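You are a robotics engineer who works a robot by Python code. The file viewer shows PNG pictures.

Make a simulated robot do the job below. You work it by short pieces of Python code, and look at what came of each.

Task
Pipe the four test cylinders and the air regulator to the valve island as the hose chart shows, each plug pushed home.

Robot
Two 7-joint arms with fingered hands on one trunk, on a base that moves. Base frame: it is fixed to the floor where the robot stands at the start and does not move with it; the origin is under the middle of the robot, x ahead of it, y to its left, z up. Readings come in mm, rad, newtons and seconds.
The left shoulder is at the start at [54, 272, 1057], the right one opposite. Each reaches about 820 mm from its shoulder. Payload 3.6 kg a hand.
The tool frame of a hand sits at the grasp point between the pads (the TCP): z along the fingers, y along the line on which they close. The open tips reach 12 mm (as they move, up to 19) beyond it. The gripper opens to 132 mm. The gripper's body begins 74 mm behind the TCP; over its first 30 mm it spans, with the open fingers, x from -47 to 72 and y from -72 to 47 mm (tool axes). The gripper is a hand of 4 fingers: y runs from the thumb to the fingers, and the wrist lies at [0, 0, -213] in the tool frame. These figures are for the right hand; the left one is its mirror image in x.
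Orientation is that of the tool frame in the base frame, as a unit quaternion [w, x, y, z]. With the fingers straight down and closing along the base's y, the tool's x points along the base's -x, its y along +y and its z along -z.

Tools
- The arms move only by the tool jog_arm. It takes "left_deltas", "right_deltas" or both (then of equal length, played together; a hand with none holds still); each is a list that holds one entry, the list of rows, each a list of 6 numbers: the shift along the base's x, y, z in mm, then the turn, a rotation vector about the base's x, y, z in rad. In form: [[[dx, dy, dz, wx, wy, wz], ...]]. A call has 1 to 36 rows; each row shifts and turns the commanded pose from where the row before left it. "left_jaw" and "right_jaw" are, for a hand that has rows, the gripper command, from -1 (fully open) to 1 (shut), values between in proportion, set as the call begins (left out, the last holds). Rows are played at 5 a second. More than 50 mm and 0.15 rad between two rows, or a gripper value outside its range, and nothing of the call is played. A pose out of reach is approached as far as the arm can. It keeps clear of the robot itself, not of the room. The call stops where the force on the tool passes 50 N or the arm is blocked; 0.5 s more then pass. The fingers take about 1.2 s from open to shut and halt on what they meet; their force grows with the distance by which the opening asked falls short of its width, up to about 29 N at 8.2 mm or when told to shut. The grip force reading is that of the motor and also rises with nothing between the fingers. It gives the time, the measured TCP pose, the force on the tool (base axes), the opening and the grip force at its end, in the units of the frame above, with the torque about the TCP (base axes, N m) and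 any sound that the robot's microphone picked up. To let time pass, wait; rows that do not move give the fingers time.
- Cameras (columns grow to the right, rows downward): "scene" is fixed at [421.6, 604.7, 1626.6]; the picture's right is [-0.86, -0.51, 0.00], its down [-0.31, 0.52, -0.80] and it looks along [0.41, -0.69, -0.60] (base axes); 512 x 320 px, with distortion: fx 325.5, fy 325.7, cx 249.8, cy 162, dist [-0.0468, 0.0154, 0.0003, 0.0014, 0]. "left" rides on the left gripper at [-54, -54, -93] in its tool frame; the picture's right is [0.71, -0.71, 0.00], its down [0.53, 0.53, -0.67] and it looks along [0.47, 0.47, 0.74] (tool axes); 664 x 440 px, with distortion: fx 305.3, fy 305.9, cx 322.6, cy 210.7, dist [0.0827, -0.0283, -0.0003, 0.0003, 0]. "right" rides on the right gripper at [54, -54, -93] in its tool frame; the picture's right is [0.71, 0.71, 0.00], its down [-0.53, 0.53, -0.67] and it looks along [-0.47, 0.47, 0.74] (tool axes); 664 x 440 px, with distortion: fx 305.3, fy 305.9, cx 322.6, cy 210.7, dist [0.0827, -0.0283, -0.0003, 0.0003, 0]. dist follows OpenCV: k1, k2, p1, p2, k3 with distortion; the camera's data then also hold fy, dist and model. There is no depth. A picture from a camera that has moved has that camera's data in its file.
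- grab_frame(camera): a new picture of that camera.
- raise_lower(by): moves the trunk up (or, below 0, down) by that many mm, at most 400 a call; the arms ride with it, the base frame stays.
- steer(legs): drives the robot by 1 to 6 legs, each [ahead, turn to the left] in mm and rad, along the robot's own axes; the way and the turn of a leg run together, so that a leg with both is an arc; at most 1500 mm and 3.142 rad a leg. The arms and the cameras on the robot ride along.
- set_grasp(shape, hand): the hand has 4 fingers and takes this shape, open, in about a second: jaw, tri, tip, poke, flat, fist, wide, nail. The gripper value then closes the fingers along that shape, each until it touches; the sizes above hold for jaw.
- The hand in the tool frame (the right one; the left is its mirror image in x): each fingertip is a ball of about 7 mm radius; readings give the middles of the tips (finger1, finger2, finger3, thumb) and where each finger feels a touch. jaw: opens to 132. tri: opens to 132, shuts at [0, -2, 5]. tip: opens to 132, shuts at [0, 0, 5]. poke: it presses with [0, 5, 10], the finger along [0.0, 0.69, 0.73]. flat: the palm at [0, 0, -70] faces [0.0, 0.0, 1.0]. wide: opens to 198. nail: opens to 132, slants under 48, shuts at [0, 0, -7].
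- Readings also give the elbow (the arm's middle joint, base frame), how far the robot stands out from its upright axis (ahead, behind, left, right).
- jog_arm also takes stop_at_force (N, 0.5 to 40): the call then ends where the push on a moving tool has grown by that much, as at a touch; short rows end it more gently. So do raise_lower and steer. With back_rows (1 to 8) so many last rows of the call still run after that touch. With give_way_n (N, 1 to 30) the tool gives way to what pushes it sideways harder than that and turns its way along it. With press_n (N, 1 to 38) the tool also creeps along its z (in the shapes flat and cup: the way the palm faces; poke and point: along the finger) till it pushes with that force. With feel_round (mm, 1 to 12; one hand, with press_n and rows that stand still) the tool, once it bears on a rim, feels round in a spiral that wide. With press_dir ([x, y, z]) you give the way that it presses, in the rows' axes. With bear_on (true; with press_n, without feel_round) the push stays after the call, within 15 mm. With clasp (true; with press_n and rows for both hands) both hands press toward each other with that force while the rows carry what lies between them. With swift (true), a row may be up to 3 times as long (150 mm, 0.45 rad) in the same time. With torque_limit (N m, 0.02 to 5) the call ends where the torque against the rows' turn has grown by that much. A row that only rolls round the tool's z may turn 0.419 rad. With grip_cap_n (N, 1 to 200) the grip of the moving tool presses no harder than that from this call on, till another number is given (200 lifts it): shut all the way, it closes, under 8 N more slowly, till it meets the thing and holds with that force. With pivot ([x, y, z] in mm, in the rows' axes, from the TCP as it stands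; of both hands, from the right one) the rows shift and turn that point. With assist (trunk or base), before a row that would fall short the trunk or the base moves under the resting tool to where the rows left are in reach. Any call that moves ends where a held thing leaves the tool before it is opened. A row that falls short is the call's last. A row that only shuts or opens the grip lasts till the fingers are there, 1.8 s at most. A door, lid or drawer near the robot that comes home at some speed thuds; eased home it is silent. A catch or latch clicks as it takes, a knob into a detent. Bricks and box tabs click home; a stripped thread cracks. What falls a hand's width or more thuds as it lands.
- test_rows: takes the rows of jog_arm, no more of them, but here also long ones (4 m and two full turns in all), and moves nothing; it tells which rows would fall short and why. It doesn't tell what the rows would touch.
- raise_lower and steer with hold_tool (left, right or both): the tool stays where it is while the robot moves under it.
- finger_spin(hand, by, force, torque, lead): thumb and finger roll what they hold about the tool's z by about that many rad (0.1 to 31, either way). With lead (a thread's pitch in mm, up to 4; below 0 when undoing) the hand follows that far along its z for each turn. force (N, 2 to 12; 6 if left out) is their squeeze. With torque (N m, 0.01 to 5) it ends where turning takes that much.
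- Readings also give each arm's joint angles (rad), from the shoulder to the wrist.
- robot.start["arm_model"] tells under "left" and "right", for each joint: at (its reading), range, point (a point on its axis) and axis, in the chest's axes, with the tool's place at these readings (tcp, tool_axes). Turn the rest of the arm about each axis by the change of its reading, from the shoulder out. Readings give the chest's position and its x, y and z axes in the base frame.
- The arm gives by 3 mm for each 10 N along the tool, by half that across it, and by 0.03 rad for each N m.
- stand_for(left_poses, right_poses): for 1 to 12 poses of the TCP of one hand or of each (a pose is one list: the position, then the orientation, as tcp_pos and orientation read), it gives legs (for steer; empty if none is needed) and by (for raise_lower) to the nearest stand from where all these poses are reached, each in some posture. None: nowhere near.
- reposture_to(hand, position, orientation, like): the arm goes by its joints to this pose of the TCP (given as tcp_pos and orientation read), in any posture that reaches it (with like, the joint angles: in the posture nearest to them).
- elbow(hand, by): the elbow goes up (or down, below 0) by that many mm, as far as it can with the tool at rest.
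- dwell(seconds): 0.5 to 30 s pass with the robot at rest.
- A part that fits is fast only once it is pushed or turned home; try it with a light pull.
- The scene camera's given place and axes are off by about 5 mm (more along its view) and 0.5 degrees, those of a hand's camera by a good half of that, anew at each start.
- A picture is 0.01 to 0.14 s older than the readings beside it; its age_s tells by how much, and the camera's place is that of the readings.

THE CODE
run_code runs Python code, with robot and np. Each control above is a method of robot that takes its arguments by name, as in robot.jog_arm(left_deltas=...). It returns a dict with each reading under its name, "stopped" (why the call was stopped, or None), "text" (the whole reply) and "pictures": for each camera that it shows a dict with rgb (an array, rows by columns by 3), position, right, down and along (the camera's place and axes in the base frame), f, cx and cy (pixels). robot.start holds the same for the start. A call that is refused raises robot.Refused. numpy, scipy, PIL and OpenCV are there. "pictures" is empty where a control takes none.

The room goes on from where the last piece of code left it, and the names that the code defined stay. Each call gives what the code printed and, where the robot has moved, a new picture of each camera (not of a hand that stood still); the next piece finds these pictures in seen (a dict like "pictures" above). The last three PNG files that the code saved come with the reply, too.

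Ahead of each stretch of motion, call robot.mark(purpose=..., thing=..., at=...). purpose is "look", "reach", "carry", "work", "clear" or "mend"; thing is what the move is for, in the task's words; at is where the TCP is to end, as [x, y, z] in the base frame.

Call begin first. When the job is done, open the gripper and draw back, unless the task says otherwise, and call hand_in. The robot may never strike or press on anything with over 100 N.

Request:
begin()

```text
The code runs in /workdir/runs/start0.
time_s: 0.0
left_tcp_pos: [399.7, 125.0, 1237.7]
left_orientation: [0.001, 0.0, 1.0, 0.0]
left_wrist_force: [-0.1, 0.8, -0.4]
left_torque: [0.04, 0.0, 0.0]
left_grip_width: 132.0
left_finger_force: 0.0
left_shape: jaw
left_fingertips: [[-73.5, -0.1, 5.2], [-0.3, 72.3, 4.6], [73.0, -0.6, 4.9], [-0.2, -73.0, 5.3]]
left_joint angles: [2.58, 0.792, -1.639, 1.082, -0.716, 2.011, -0.635]
left_elbow: [233.5, 317.2, 1308.6]
right_tcp_pos: [340.4, -242.5, 1251.4]
right_orientation: [0.0, 0.0, 1.0, -0.001]
right_wrist_force: [-0.5, -0.4, 0.0]
right_torque: [0.01, 0.03, -0.01]
right_grip_width: 131.7
right_finger_force: 0.1
right_shape: jaw
right_fingertips: [[71.4, 0.6, 4.9], [-0.4, 72.0, 4.8], [-72.2, -0.2, 5.0], [0.4, -73.0, 5.2]]
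right_joint angles: [2.847, 1.127, -1.965, 1.375, 2.539, -2.011, -0.78]
right_elbow: [152.1, -408.3, 1317.9]
trunk travel left (down, up): [-300.0, 376.0]
robot x, y, heading: [-0.2, -0.1, -0.002]
stands out: [481.0, 255.0, 390.0, 487.0]
chest position: [21.0, 0.5, 1023.2]
chest axes: [[0.9954, 0.0, -0.0962], [0.0, 1.0, 0.0], [0.0962, 0.0, 0.9954]]
at 0 s; pictures: scene, right, left
```

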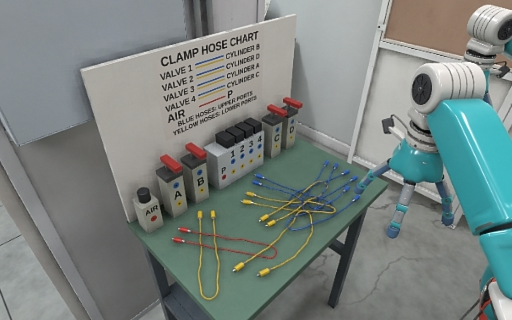

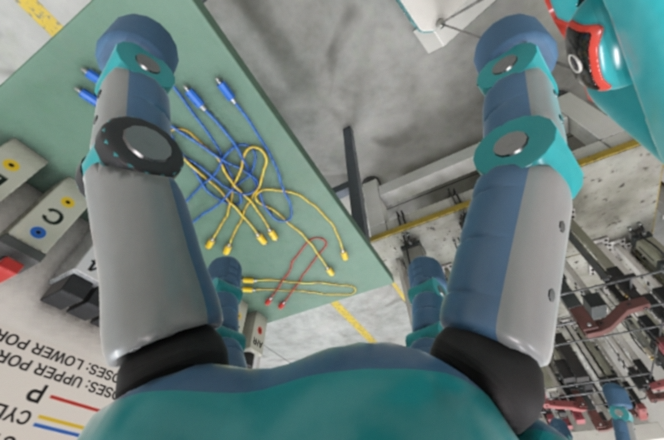

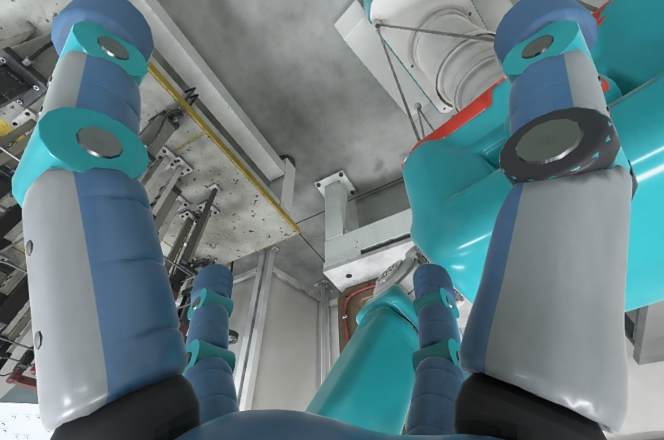

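```python
from PIL import Image
import cv2
s=robot.start
print(s.keys())
for k,v in s['pictures'].items():
    print(k,{a:(b if a!='rgb' else b.shape) for a,b in v.items()})
print(s['arm_model'])
im=Image.fromarray(s['pictures']['scene']['rgb'])
im.crop((70,0,400,320)).resize((1320,1280),Image.LANCZOS).save('a.png')
Image.fromarray(s['pictures']['right']['rgb']).resize((1328,880),Image.LANCZOS).save('b.png')
```

```text
dict_keys(['stopped', 'text', 'time_s', 'left_tcp_pos', 'left_orientation', 'left_wrist_force', 'left_torque', 'left_grip_width', 'left_finger_force', 'left_shape', 'left_fingertips', 'left_joint angles', 'left_elbow', 'right_tcp_pos', 'right_orientation', 'right_wrist_force', 'right_torque', 'right_grip_width', 'right_finger_force', 'right_shape', 'right_fingertips', 'right_joint angles', 'right_elbow', 'trunk travel left (down, up)', 'robot x, y, heading', 'stands out', 'chest position', 'chest axes', 'pictures', 'arm_model'])
scene {'position': array([ 421.6,  604.7, 1626.6]), 'right': array([-0.8615, -0.5077,  0.    ]), 'down': array([-0.3053,  0.518 , -0.799 ]), 'along': array([ 0.4057, -0.6884, -0.6013]), 'f': 325.5, 'cx': 249.8, 'cy': 162.0, 'fy': 325.7, 'dist': array([-0.0468,  0.0154,  0.0003,  0.0014,  0.    ]), 'model': 'radial', 'age_s': 0.04, 'rgb': (320, 512, 3)}
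right {'position': array([ 287. , -296.8, 1344. ]), 'right': array([-0.7071,  0.7071,  0.0011]), 'down': array([0.5265, 0.5256, 0.6682]), 'along': array([ 0.472 ,  0.4731, -0.7439]), 'f': 305.3, 'cx': 322.6, 'cy': 210.7, 'fy': 305.9, 'dist': array([ 0.0827, -0.0283, -0.0003,  0.0003,  0.    ]), 'model': 'radial', 'age_s': 0.037, 'rgb': (440, 664, 3)}
left {'position': array([ 453.9,   70.6, 1327.8]), 'right': array([-7.077e-01, -7.066e-01, -2.000e-04]), 'down': array([-0.5263,  0.5268,  0.6675]), 'along': array([-0.4715,  0.4724, -0.7447]), 'f': 305.3, 'cx': 322.6, 'cy': 210.7, 'fy': 305.9, 'dist': array([ 0.0827, -0.0283, -0.0003,  0.0003,  0.    ]), 'model': 'radial', 'age_s': 0.038, 'rgb': (440, 664, 3)}
{'left': {'at': [2.58012, 0.79151, -1.63956, 1.08158, -0.71611, 2.01132, -0.636], 'range': [[-1.15192, 2.96706], [-0.40143, 2.56563], [-2.56563, 2.56563], [0.03491, 2.51327], [-2.86234, 2.86234], [-2.00713, 2.00713], [-3.00197, 3.00197]], 'point': [[19.1, 214.6, 1.4], [29.7, 271.7, 36.9], [73.6, 293.2, 116.7], [185.0, 315.9, 305.5], [238.2, 267.7, 370.2], [334.7, 125.2, 463.6], [340.1, 125.2, 408.9]], 'axis': [[0.0002, -0.9553, -0.2955], [-0.8469, -0.1573, 0.5079], [-0.4687, -0.2304, -0.8528], [0.8277, 0.2229, -0.5151], [-0.4927, 0.7279, -0.4768], [0.8007, 0.5938, 0.0791], [-0.098, -0.0003, 0.9952]], 'slides': [False, False, False, False, False, False, False], 'tcp': [355.6, 125.2, 251.7], 'tool_axes': [[-0.9952, 0.0002, -0.098], [0.0002, 1.0, 0.0004], [0.098, 0.0003, -0.9952]]}, 'right': {'at': [2.84663, 1.12713, -1.96576, 1.37584, 2.53928, -2.01132, -0.78086], 'range': [[-1.15192, 2.96706], [-0.40143, 2.56563], [-2.56563, 2.56563], [0.03491, 2.51327], [-2.86234, 2.86234], [-2.00713, 2.00713], [-3.00197, 3.00197]], 'point': [[19.1, -214.6, 1.4], [24.9, -271.0, 39.0],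 [43.2, -318.9, 117.3], [102.6, -408.6, 309.6], [159.6, -368.3, 376.5], [275.7, -242.5, 471.6], [280.9, -242.4, 416.8]], 'axis': [[-0.0002, -0.9553, 0.2955], [0.957, -0.0859, -0.2769], [0.1961, -0.5117, 0.8365], [-0.8012, 0.4082, 0.4376], [0.5927, 0.6425, 0.4858], [0.7071, -0.7038, 0.0681], [0.096, 0.0002, -0.9954]], 'slides': [False, False, False, False, False, False, False], 'tcp': [296.1, -242.4, 259.7], 'tool_axes': [[-0.9954, -0.0002, -0.096], [-0.0002, 1.0, 0.0002], [0.096, 0.0002, -0.9954]]}}
at 0 s; pictures: a.png, b.png
```

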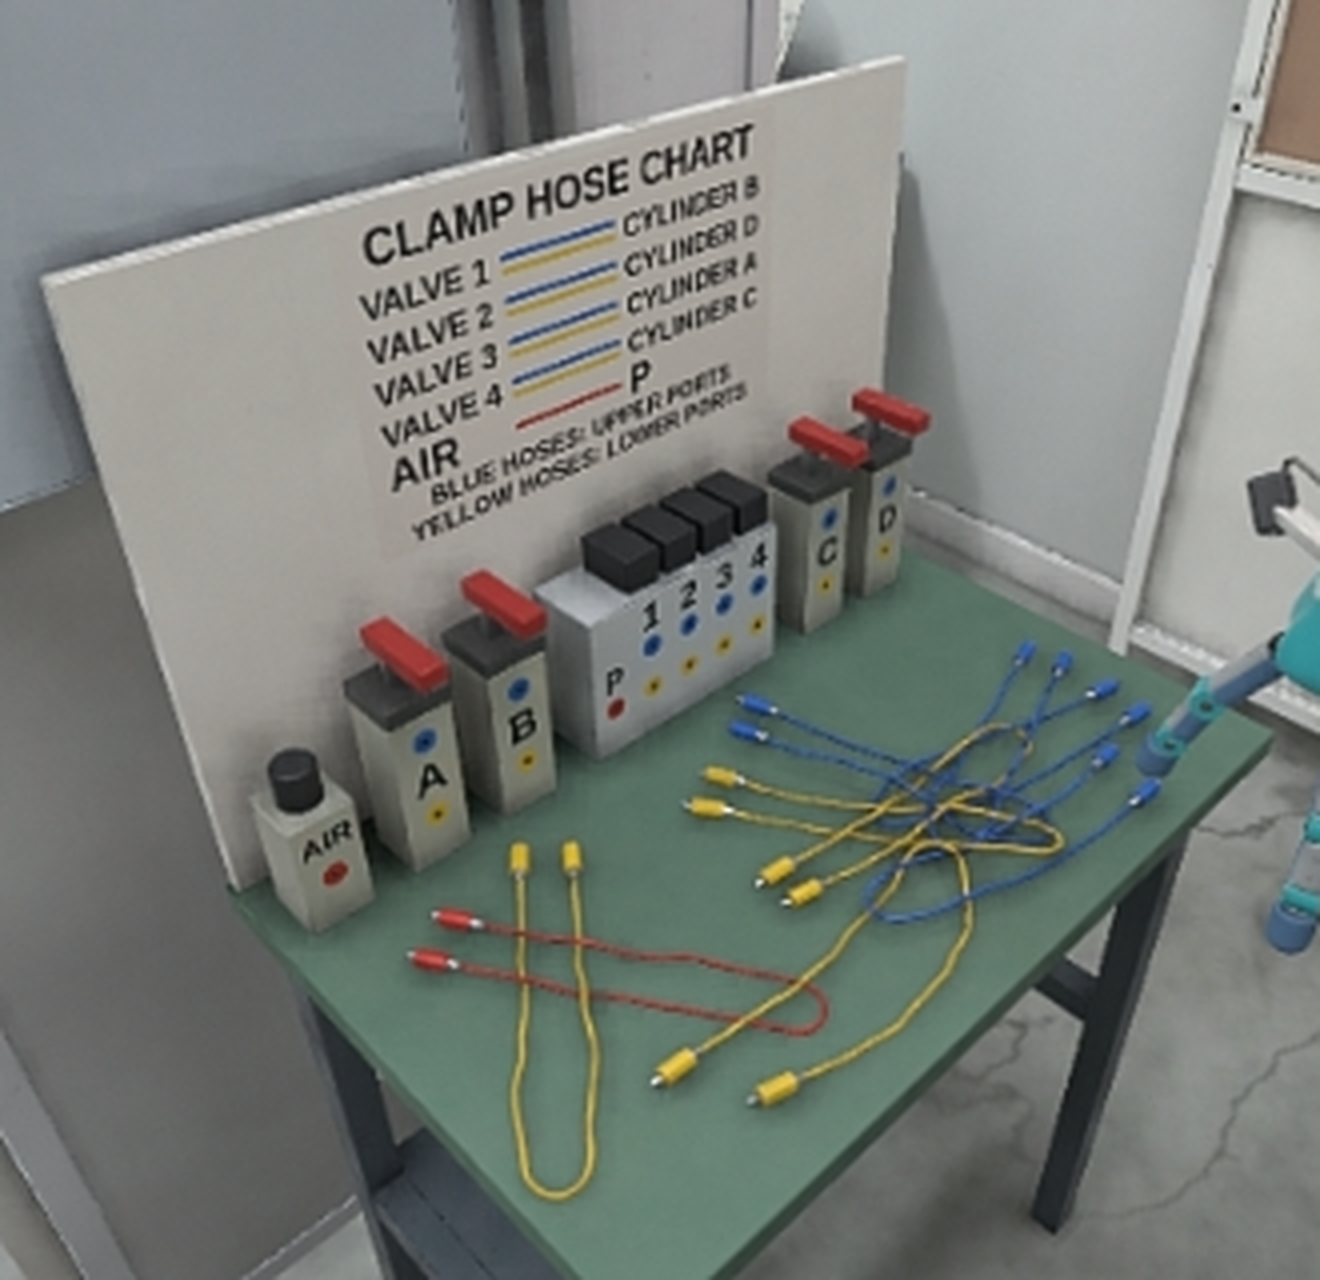

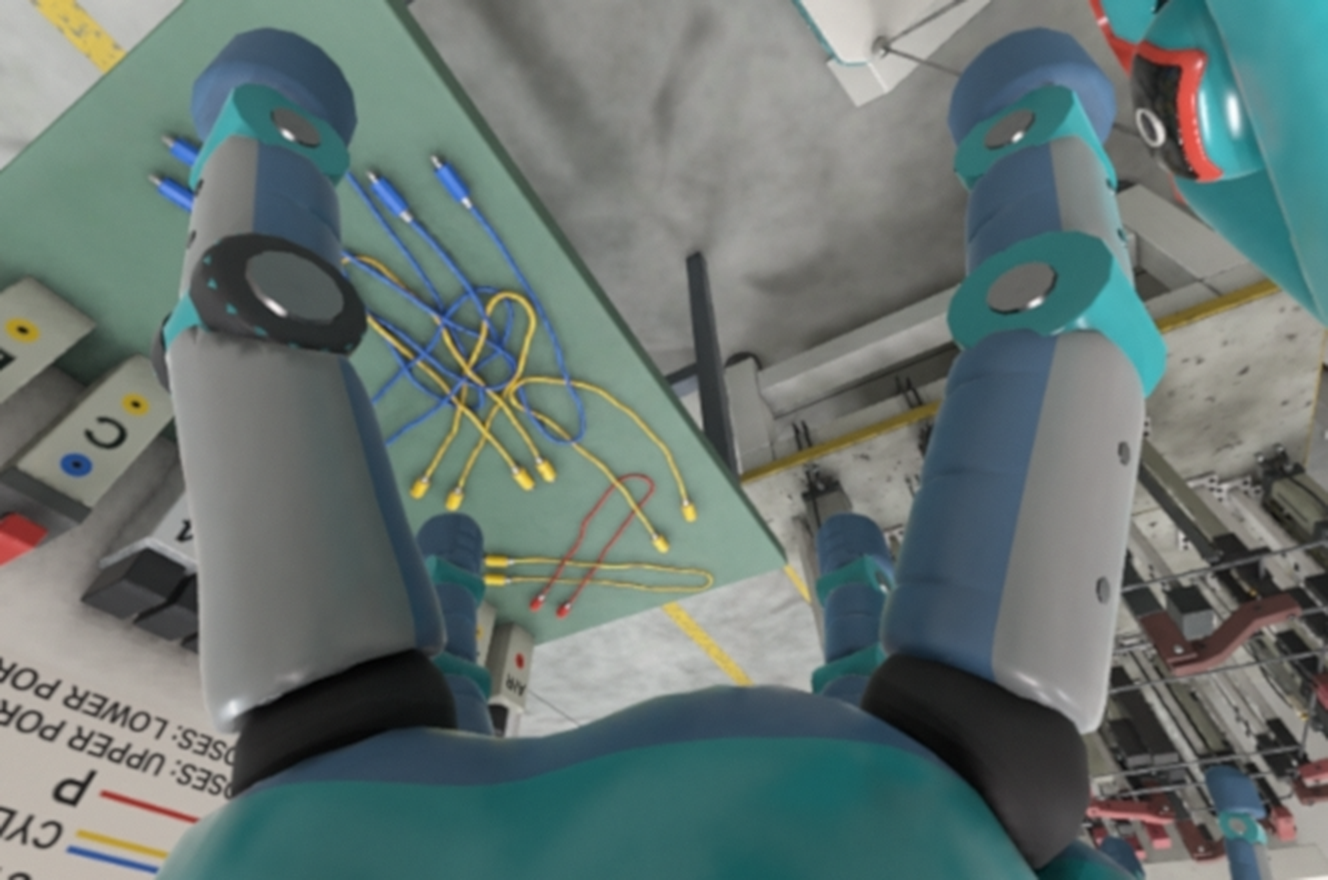

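```python
from scipy.spatial.transform import Rotation as Rot
np.set_printoptions(precision=2,suppress=True,linewidth=160)
def Kof(p): return np.array([[p['f'],0,p['cx']],[0,p.get('fy',p['f']),p['cy']],[0,0,1.]])
def Rof(p): return np.stack([p['right'],p['down'],p['along']],1).astype(float)
def ray(p,uv):
    n=cv2.undistortPointsIter(np.array([[uv]],float),Kof(p),np.array(p['dist'],float),None,None,(3,50,1e-9))[0,0]
    d=Rof(p)@np.array([n[0],n[1],1.]); return np.array(p['position'],float),d/np.linalg.norm(d)
def proj(p,X):
    X=np.atleast_2d(np.array(X,float)); c=(X-p['position'])@Rof(p)
    uv,_=cv2.projectPoints(c,np.zeros(3),np.zeros(3),Kof(p),np.array(p['dist'],float)); return uv[:,0].squeeze()
def tri(*obs):
    A=np.zeros((3,3));b=np.zeros(3);rs=[ray(p,uv) for p,uv in obs]
    for o,d in rs:
        M=np.eye(3)-np.outer(d,d);A+=M;b+=M@o
    X=np.linalg.solve(A,b)
    return X,[float(np.linalg.norm(np.cross(X-o,d))) for o,d in rs]
def onplane(p,uv,val,ax=2):
    o,d=ray(p,uv); return o+d*(val-o[ax])/d[ax]
def crop(p,box,sc,name,grid=None):
    im=Image.fromarray(p['rgb'] if isinstance(p,dict) else p).crop(box); im=im.resize((im.width*sc,im.height*sc),Image.BICUBIC)
    if grid:
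        from PIL import ImageDraw
        d=ImageDraw.Draw(im)
        for x in range((box[0]//grid+1)*grid,box[2],grid):
            X=(x-box[0]+.5)*sc; d.line([(X,0),(X,8)],fill=(255,0,255)); d.text((X+2,8),str(x),fill=(255,0,255))
        for y in range((box[1]//grid+1)*grid,box[3],grid):
            Y=(y-box[1]+.5)*sc; d.line([(0,Y),(8,Y)],fill=(255,0,255)); d.text((10,Y-4),str(y),fill=(255,0,255))
    im.save(name)
S0=s['pictures']['scene'];R0=s['pictures']['right']
def sa(x,y): return (70+x/4-.5,y/4-.5)
def rb(x,y): return (x/2-.5,y/2-.5)
pairs={'yel1':((678,1067),(661,543)),'yel2':((778,1088),(689,512)),'y3':((776,871),(523,479)),'y4':((806,892),(545,470)),'y5':((722,776),(420,488)),'y6':((710,807),(455,499)),
'r1':((455,919),(537,603)),'r2':((430,961),(563,610)),'b6':((1146,794),(452,182)),'b5':((1105,757),(391,198)),'Cb':((829,518),(76,465)),'Cy':((825,585),(135,404)),'Dy':((885,550),(22,330)),'AIR':((335,873),(520,661))}
for k,(a,b) in pairs.items(): print(k,*tri((S0,sa(*a)),(R0,rb(*b))))
crop(S0,(150,20,280,145),9,'a.png')
crop(S0,(225,150,370,290),9,'b.png',10)
crop(R0,(160,100,370,320),6,'c.png',10)
```

```text
yel1 [717.45 160.69 871.8 ] [0.0006799788745730307, 0.0006799788745472644]
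yel2 [651.32 140.78 872.22] [0.31408364576599945, 0.3140836457659581]
y3 [747.37 -33.37 870.13] [0.21012660824785018, 0.21012660824781462]
y4 [716.96 -25.49 870.91] [0.34794900466145257, 0.34794900466166767]
y5 [ 840.34 -107.06  870.36] [0.10775807630383216, 0.10775807630383068]
y6 [829.13 -68.59 870.66] [0.22691357969009004, 0.22691357969038634]
r1 [933.49 135.06 871.48] [0.45662620073883703, 0.4566262007387153]
r2 [924.85 174.71 869.23] [0.5588062277309283, 0.558806227731023]
b6 [ 520.3  -273.19  866.78] [0.02043993246212117, 0.020439932462263347]
b5 [ 564.13 -299.23  868.48] [0.524440776494209, 0.5244407764941934]
Cb [ 871.42 -359.85  984.97] [0.6467377322098674, 0.6467377322098787]
Cy [ 871.73 -359.97  908.74] [0.26349356954264574, 0.2634935695425595]
Dy [ 846.96 -446.17  909.92] [0.35917104424266655, 0.3591710442426807]
AIR [1010.7   172.68  913.38] [0.06896171180823095, 0.06896171180830116]
at 0 s; pictures: a.png, b.png, c.png
```

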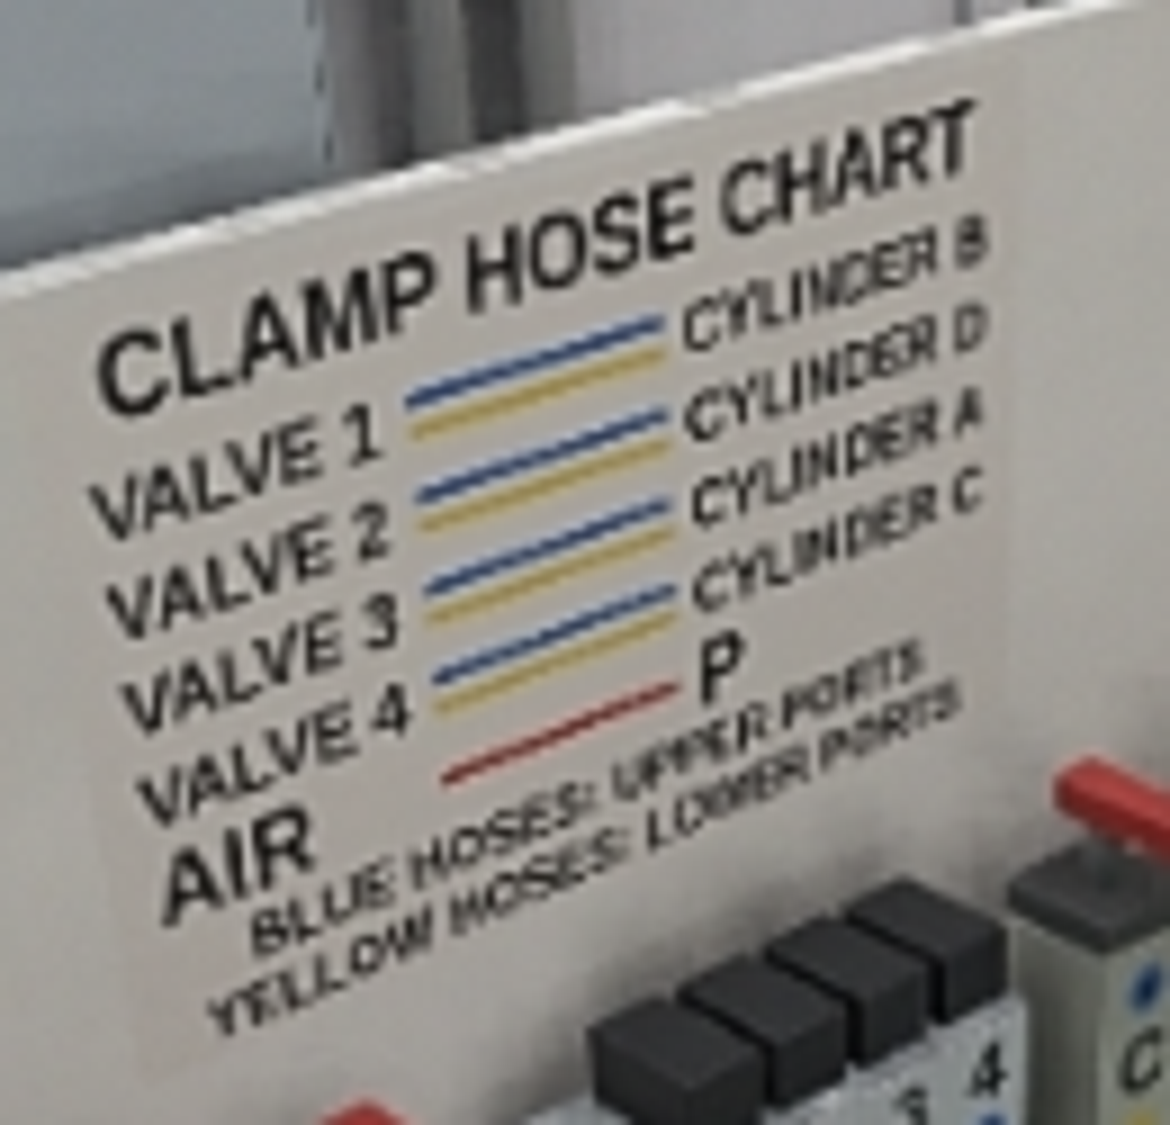

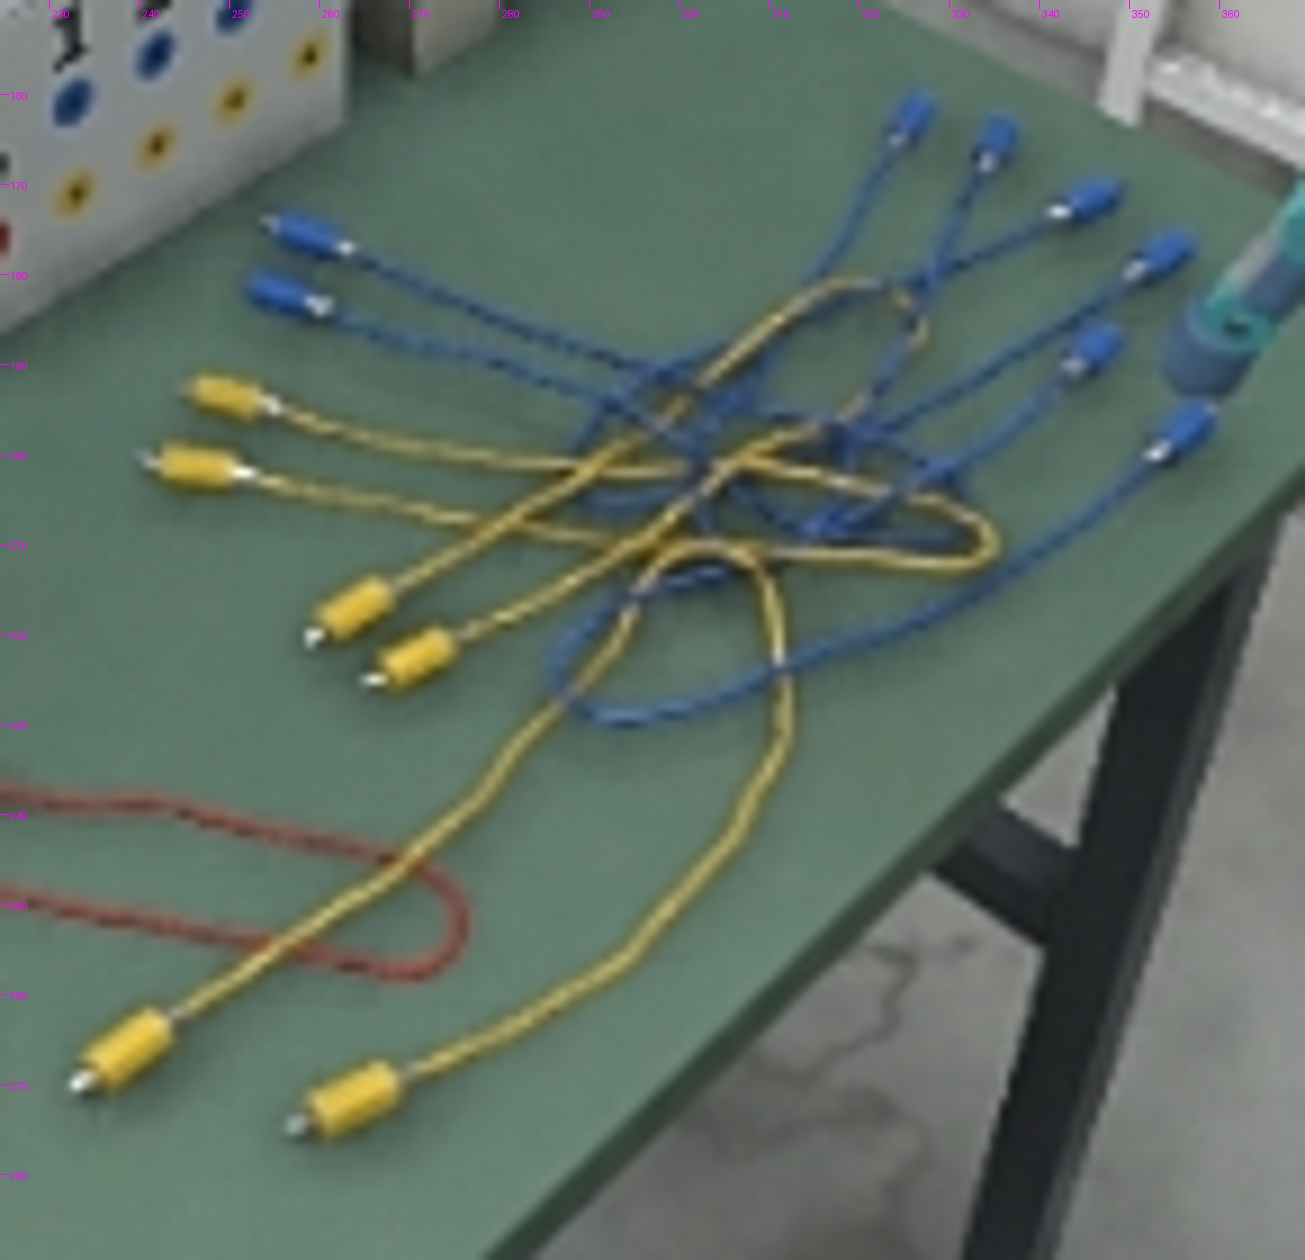

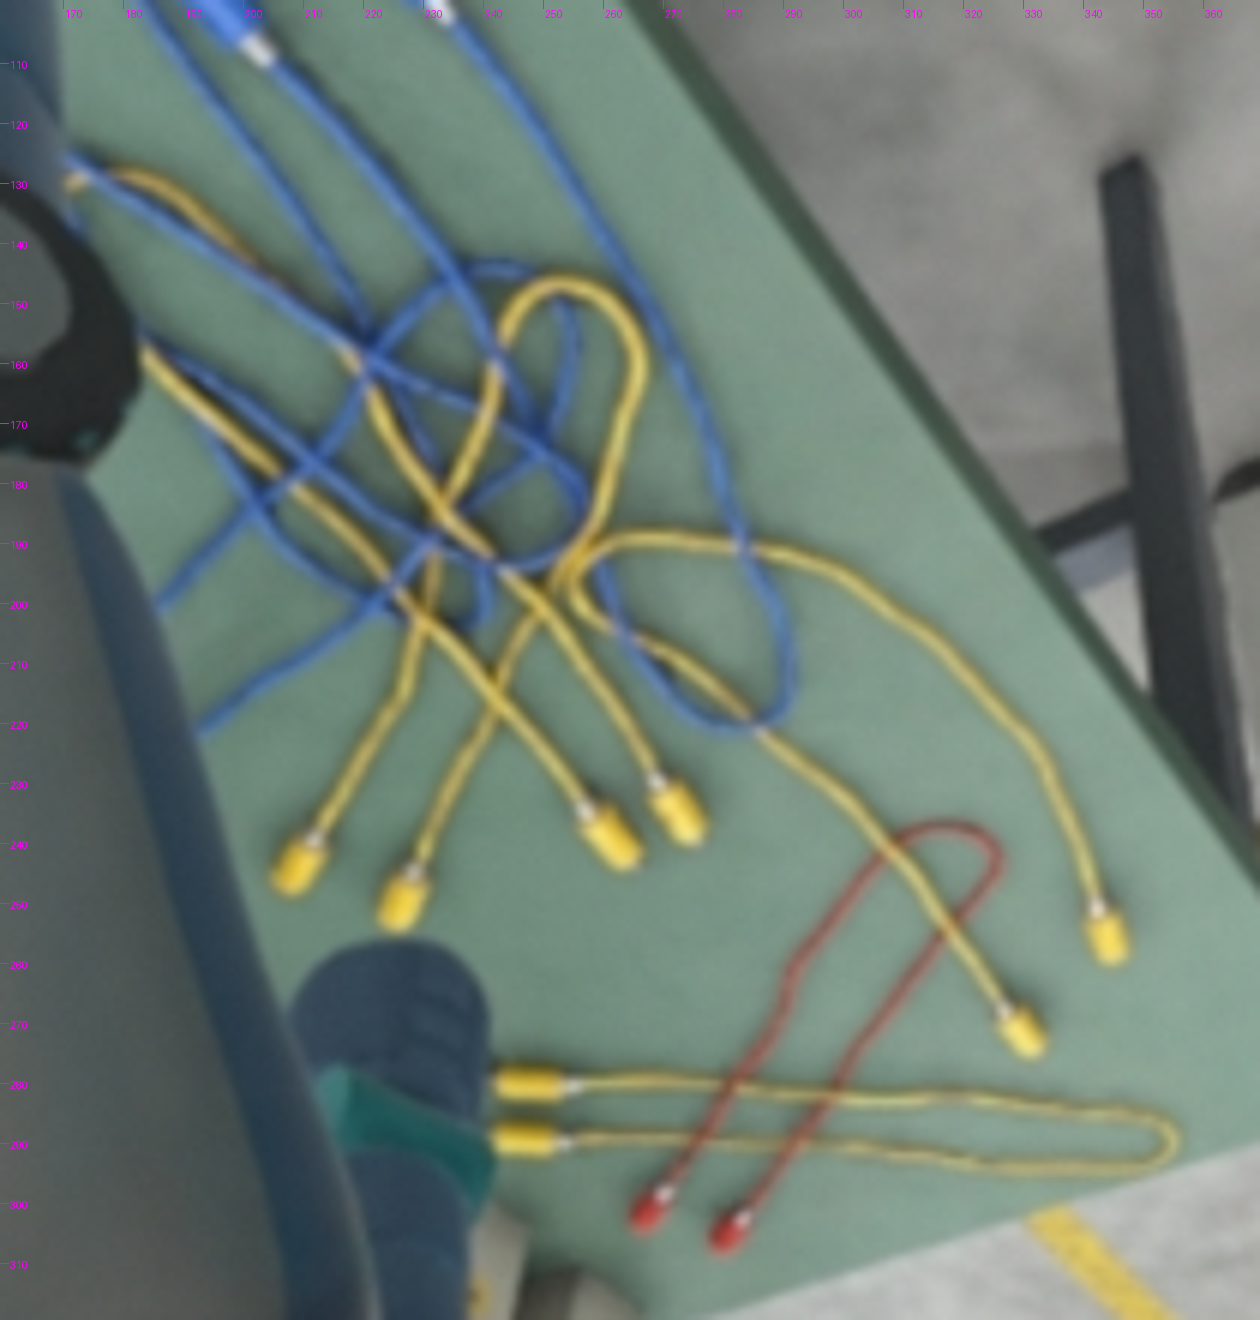

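```python
th=np.radians(-14.9)
U=np.array([np.cos(th),np.sin(th),0]);V=np.array([-np.sin(th),np.cos(th),0]);Z=np.array([0,0,1.])
B=np.stack([U,V,Z],1)
def toB(X): return np.array(X)@B
def frB(X): return np.array(X)@B.T
for k,(a,b) in pairs.items(): print(k,toB(tri((S0,sa(*a)),(R0,rb(*b)))[0]))
def onU(p,uv,u):
    o,d=ray(p,uv);o=toB(o);d=toB(d);return o+d*(u-o[0])/d[0]
pp={'AIR':(335,873),'Ab':(426,741),'Ay':(437,813),'Bb':(519,689),'By':(528,760),'P':(616,708),'1b':(652,646),'1y':(654,686),'2b':(689,624),'2y':(690,665),'3b':(724,604),'3y':(724,644),'4b':(759,585),'4y':(758,625),'Cb':(829,518),'Cy':(825,585),'Db':(890,485),'Dy':(885,550)}
for k,a in pp.items(): print(k,onU(S0,sa(*a),934))
def topview(p,z=866,u0=480,u1=1020,v0=-330,v1=520,sc=1.6,name=None,grid=50):
    W=int((v1-v0)*sc);H=int((u1-u0)*sc)
    vv,uu=np.meshgrid(v1-(np.arange(W)+.5)/sc,u1-(np.arange(H)+.5)/sc)
    X=frB(np.stack([uu,vv,np.full_like(uu,z)],-1).reshape(-1,3))
    c=(X-p['position'])@Rof(p); x=c[:,0]/c[:,2];y=c[:,1]/c[:,2];r2=x*x+y*y;k=p['dist']
    g=1+k[0]*r2+k[1]*r2*r2
    xd=x*g+2*k[2]*x*y+k[3]*(r2+2*x*x);yd=y*g+k[2]*(r2+2*y*y)+2*k[3]*x*y
    mx=(p['f']*xd+p['cx']);my=(p['fy']*yd+p['cy']);bad=(c[:,2]<=0)|(r2>2.2);mx[bad]=-9
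    im=cv2.remap(p['rgb'],mx.reshape(H,W).astype('f4'),my.reshape(H,W).astype('f4'),cv2.INTER_CUBIC)
    im=Image.fromarray(im)
    from PIL import ImageDraw
    d=ImageDraw.Draw(im)
    if grid:
      for v in range(int(np.ceil(v0/grid))*grid,int(v1),grid):
        x=(v1-v)*sc;d.line([(x,0),(x,8)],fill=(255,0,255));d.text((x+2,8),str(v),fill=(255,0,255))
        for u in range(int(np.ceil(u0/grid))*grid,int(u1),grid):
            y=(u1-u)*sc;d.point([(x,y),(x+1,y),(x-1,y),(x,y+1),(x,y-1)],fill=(255,0,255))
      for u in range(int(np.ceil(u0/grid))*grid,int(u1),grid):
        y=(u1-u)*sc;d.line([(0,y),(8,y)],fill=(255,0,255));d.text((10,y-4),str(u),fill=(255,0,255))
    if name: im.save(name)
    return im
topview(S0,name='a.png');topview(R0,name='b.png')
```

```text
yel1 [652.   339.76 871.8 ]
yel2 [593.22 303.52 872.22]
y3 [730.82 159.92 870.13]
y4 [699.4  159.72 870.91]
y5 [839.61 112.62 870.36]
y6 [818.88 146.91 870.66]
r1 [867.38 370.55 871.48]
r2 [848.83 406.64 869.23]
b6 [ 573.05 -130.22  866.78]
b5 [ 622.1  -144.11  868.48]
Cb [ 934.65 -123.68  984.97]
Cy [ 934.98 -123.71  908.74]
Dy [ 933.21 -213.39  909.92]
AIR [932.31 426.76 913.38]
AIR [934.   426.11 911.72]
Ab [934.   332.29 985.06]
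Ay [934.   334.08 911.45]
Bb [934.   244.37 985.74]
By [934.   243.91 910.67]
P [934.   148.08 910.66]
1b [934.   104.25 954.48]
1y [934.   103.78 910.17]
2b [934.    60.28 955.57]
2y [934.    59.97 909.86]
3b [934.    16.93 955.77]
3y [934.    16.84 910.9 ]
4b [934.   -28.31 954.86]
4y [934.   -28.09 909.64]
Cb [ 934.   -122.62  986.44]
Cy [ 934.   -122.4   910.14]
Db [ 934.   -213.    985.94]
Dy [ 934.   -214.23  909.59]
at 0 s; pictures: a.png, b.png
```

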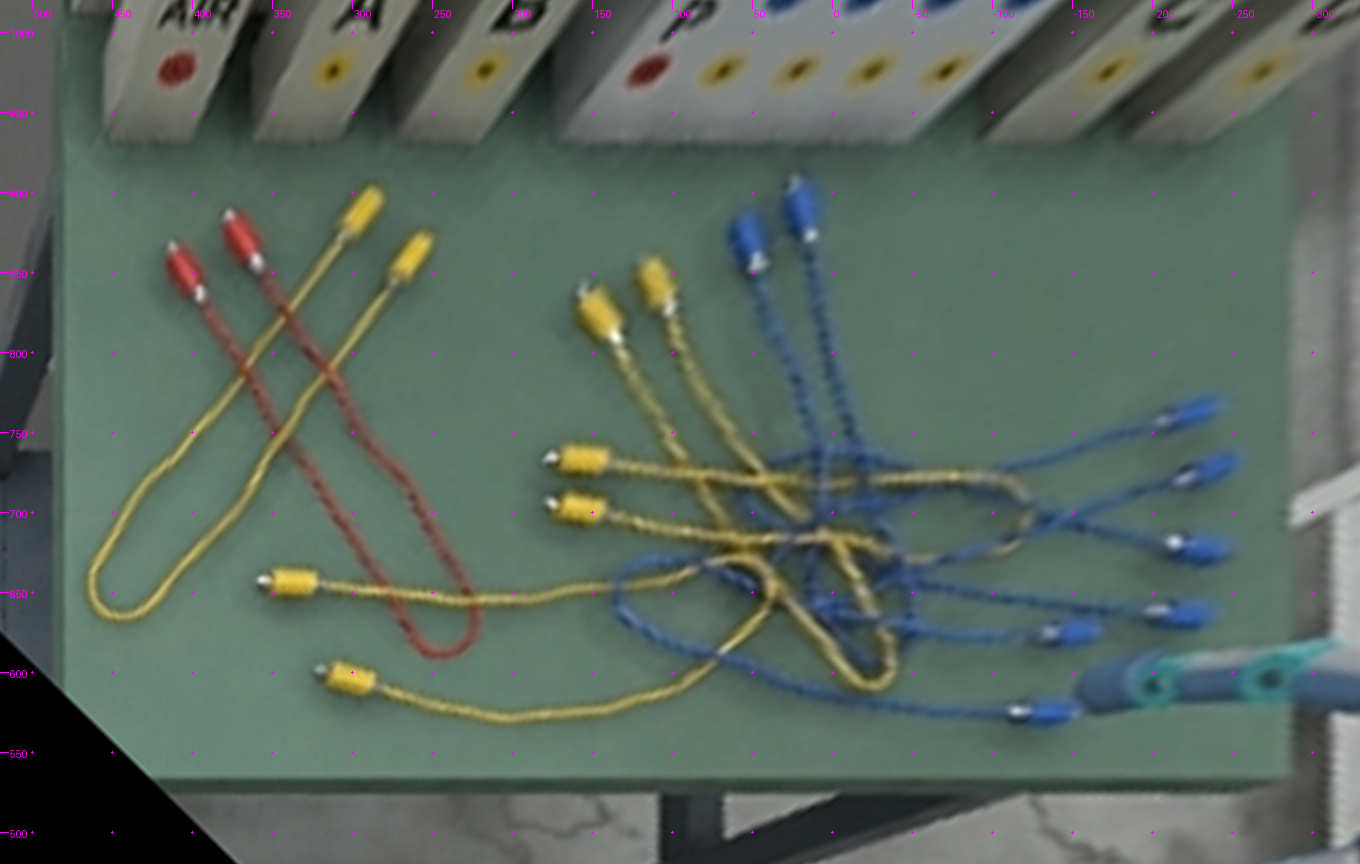

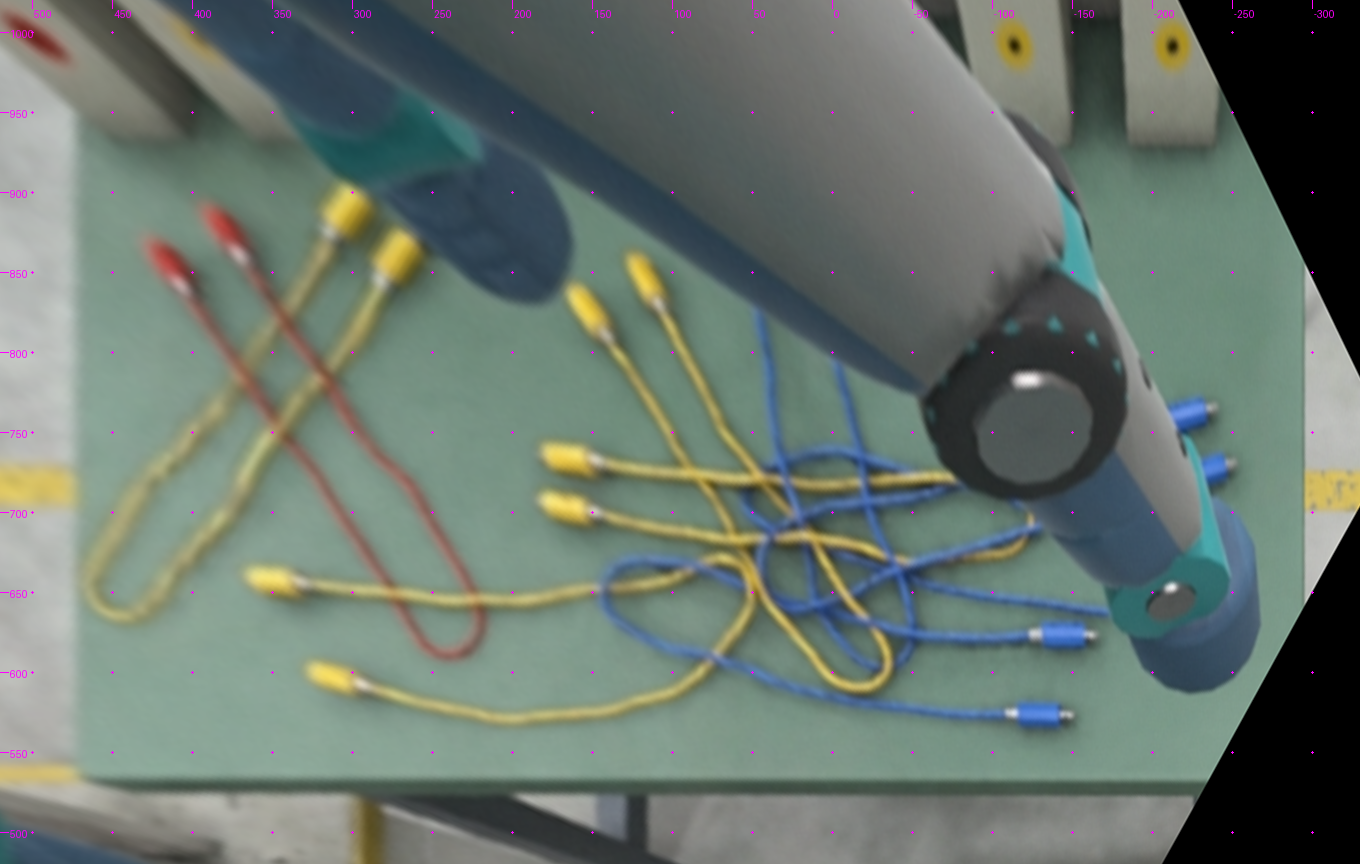

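```python
L0=s['pictures']['left']
a=topview(L0,z=0,u0=-700,u1=1100,v0=-900,v1=1100,sc=0.35,grid=200)
b=topview(R0,z=0,u0=-700,u1=1100,v0=-900,v1=1100,sc=0.35,grid=200)
im=Image.new('RGB',(a.width*2,a.height));im.paste(a,(0,0));im.paste(b,(a.width,0));im.save('a.png')
crop(S0,(120,90,310,240),7,'b.png',10)
Image.fromarray(L0['rgb']).resize((1328,880),Image.LANCZOS).save('c.png')
def onV(p,uv,v):
    o,d=ray(p,uv);o=toB(o);d=toB(d);return o+d*(v-o[1])/d[1]
for nm,uv,v in [('A handle front top',(437,664),333),('A handle front bot',(436,688),333),('A handle back top',(372,621),333),('B h front top',(537,609),244),('B h front bot',(536,632),244)]:
    print(nm,onV(S0,sa(*uv),v))
for nm,uv in [('A top L',(384,733)),('A top R',(450,698)),('A cap top L',(382,712)),('isl top L',(590,624)),('isl top R',(775,522)),('isl bot L',(599,759)),('isl bot R',(772,655)),('AIR top L',(286,838)),('AIR top R',(355,803))]:
    print(nm,onU(S0,sa(*uv),934))
```

```text
A handle front top [ 897.15  333.   1078.66]
A handle front bot [ 904.14  333.   1053.44]
A handle back top [ 981.69  333.   1072.06]
B h front top [ 898.6   244.   1080.37]
B h front bot [ 902.94  244.   1057.35]
A top L [ 934.    364.4  1012.24]
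A top R [ 934.    306.31 1011.88]
A cap top L [ 934.    362.64 1031.  ]
isl top L [ 934.    169.43 1010.9 ]
isl top R [ 934.    -47.52 1014.13]
isl bot L [934.   170.65 865.95]
isl bot R [934.   -48.72 863.29]
AIR top L [934.   454.37 968.3 ]
AIR top R [934.   398.16 964.97]
at 0 s; pictures: a.png, b.png, c.png
```

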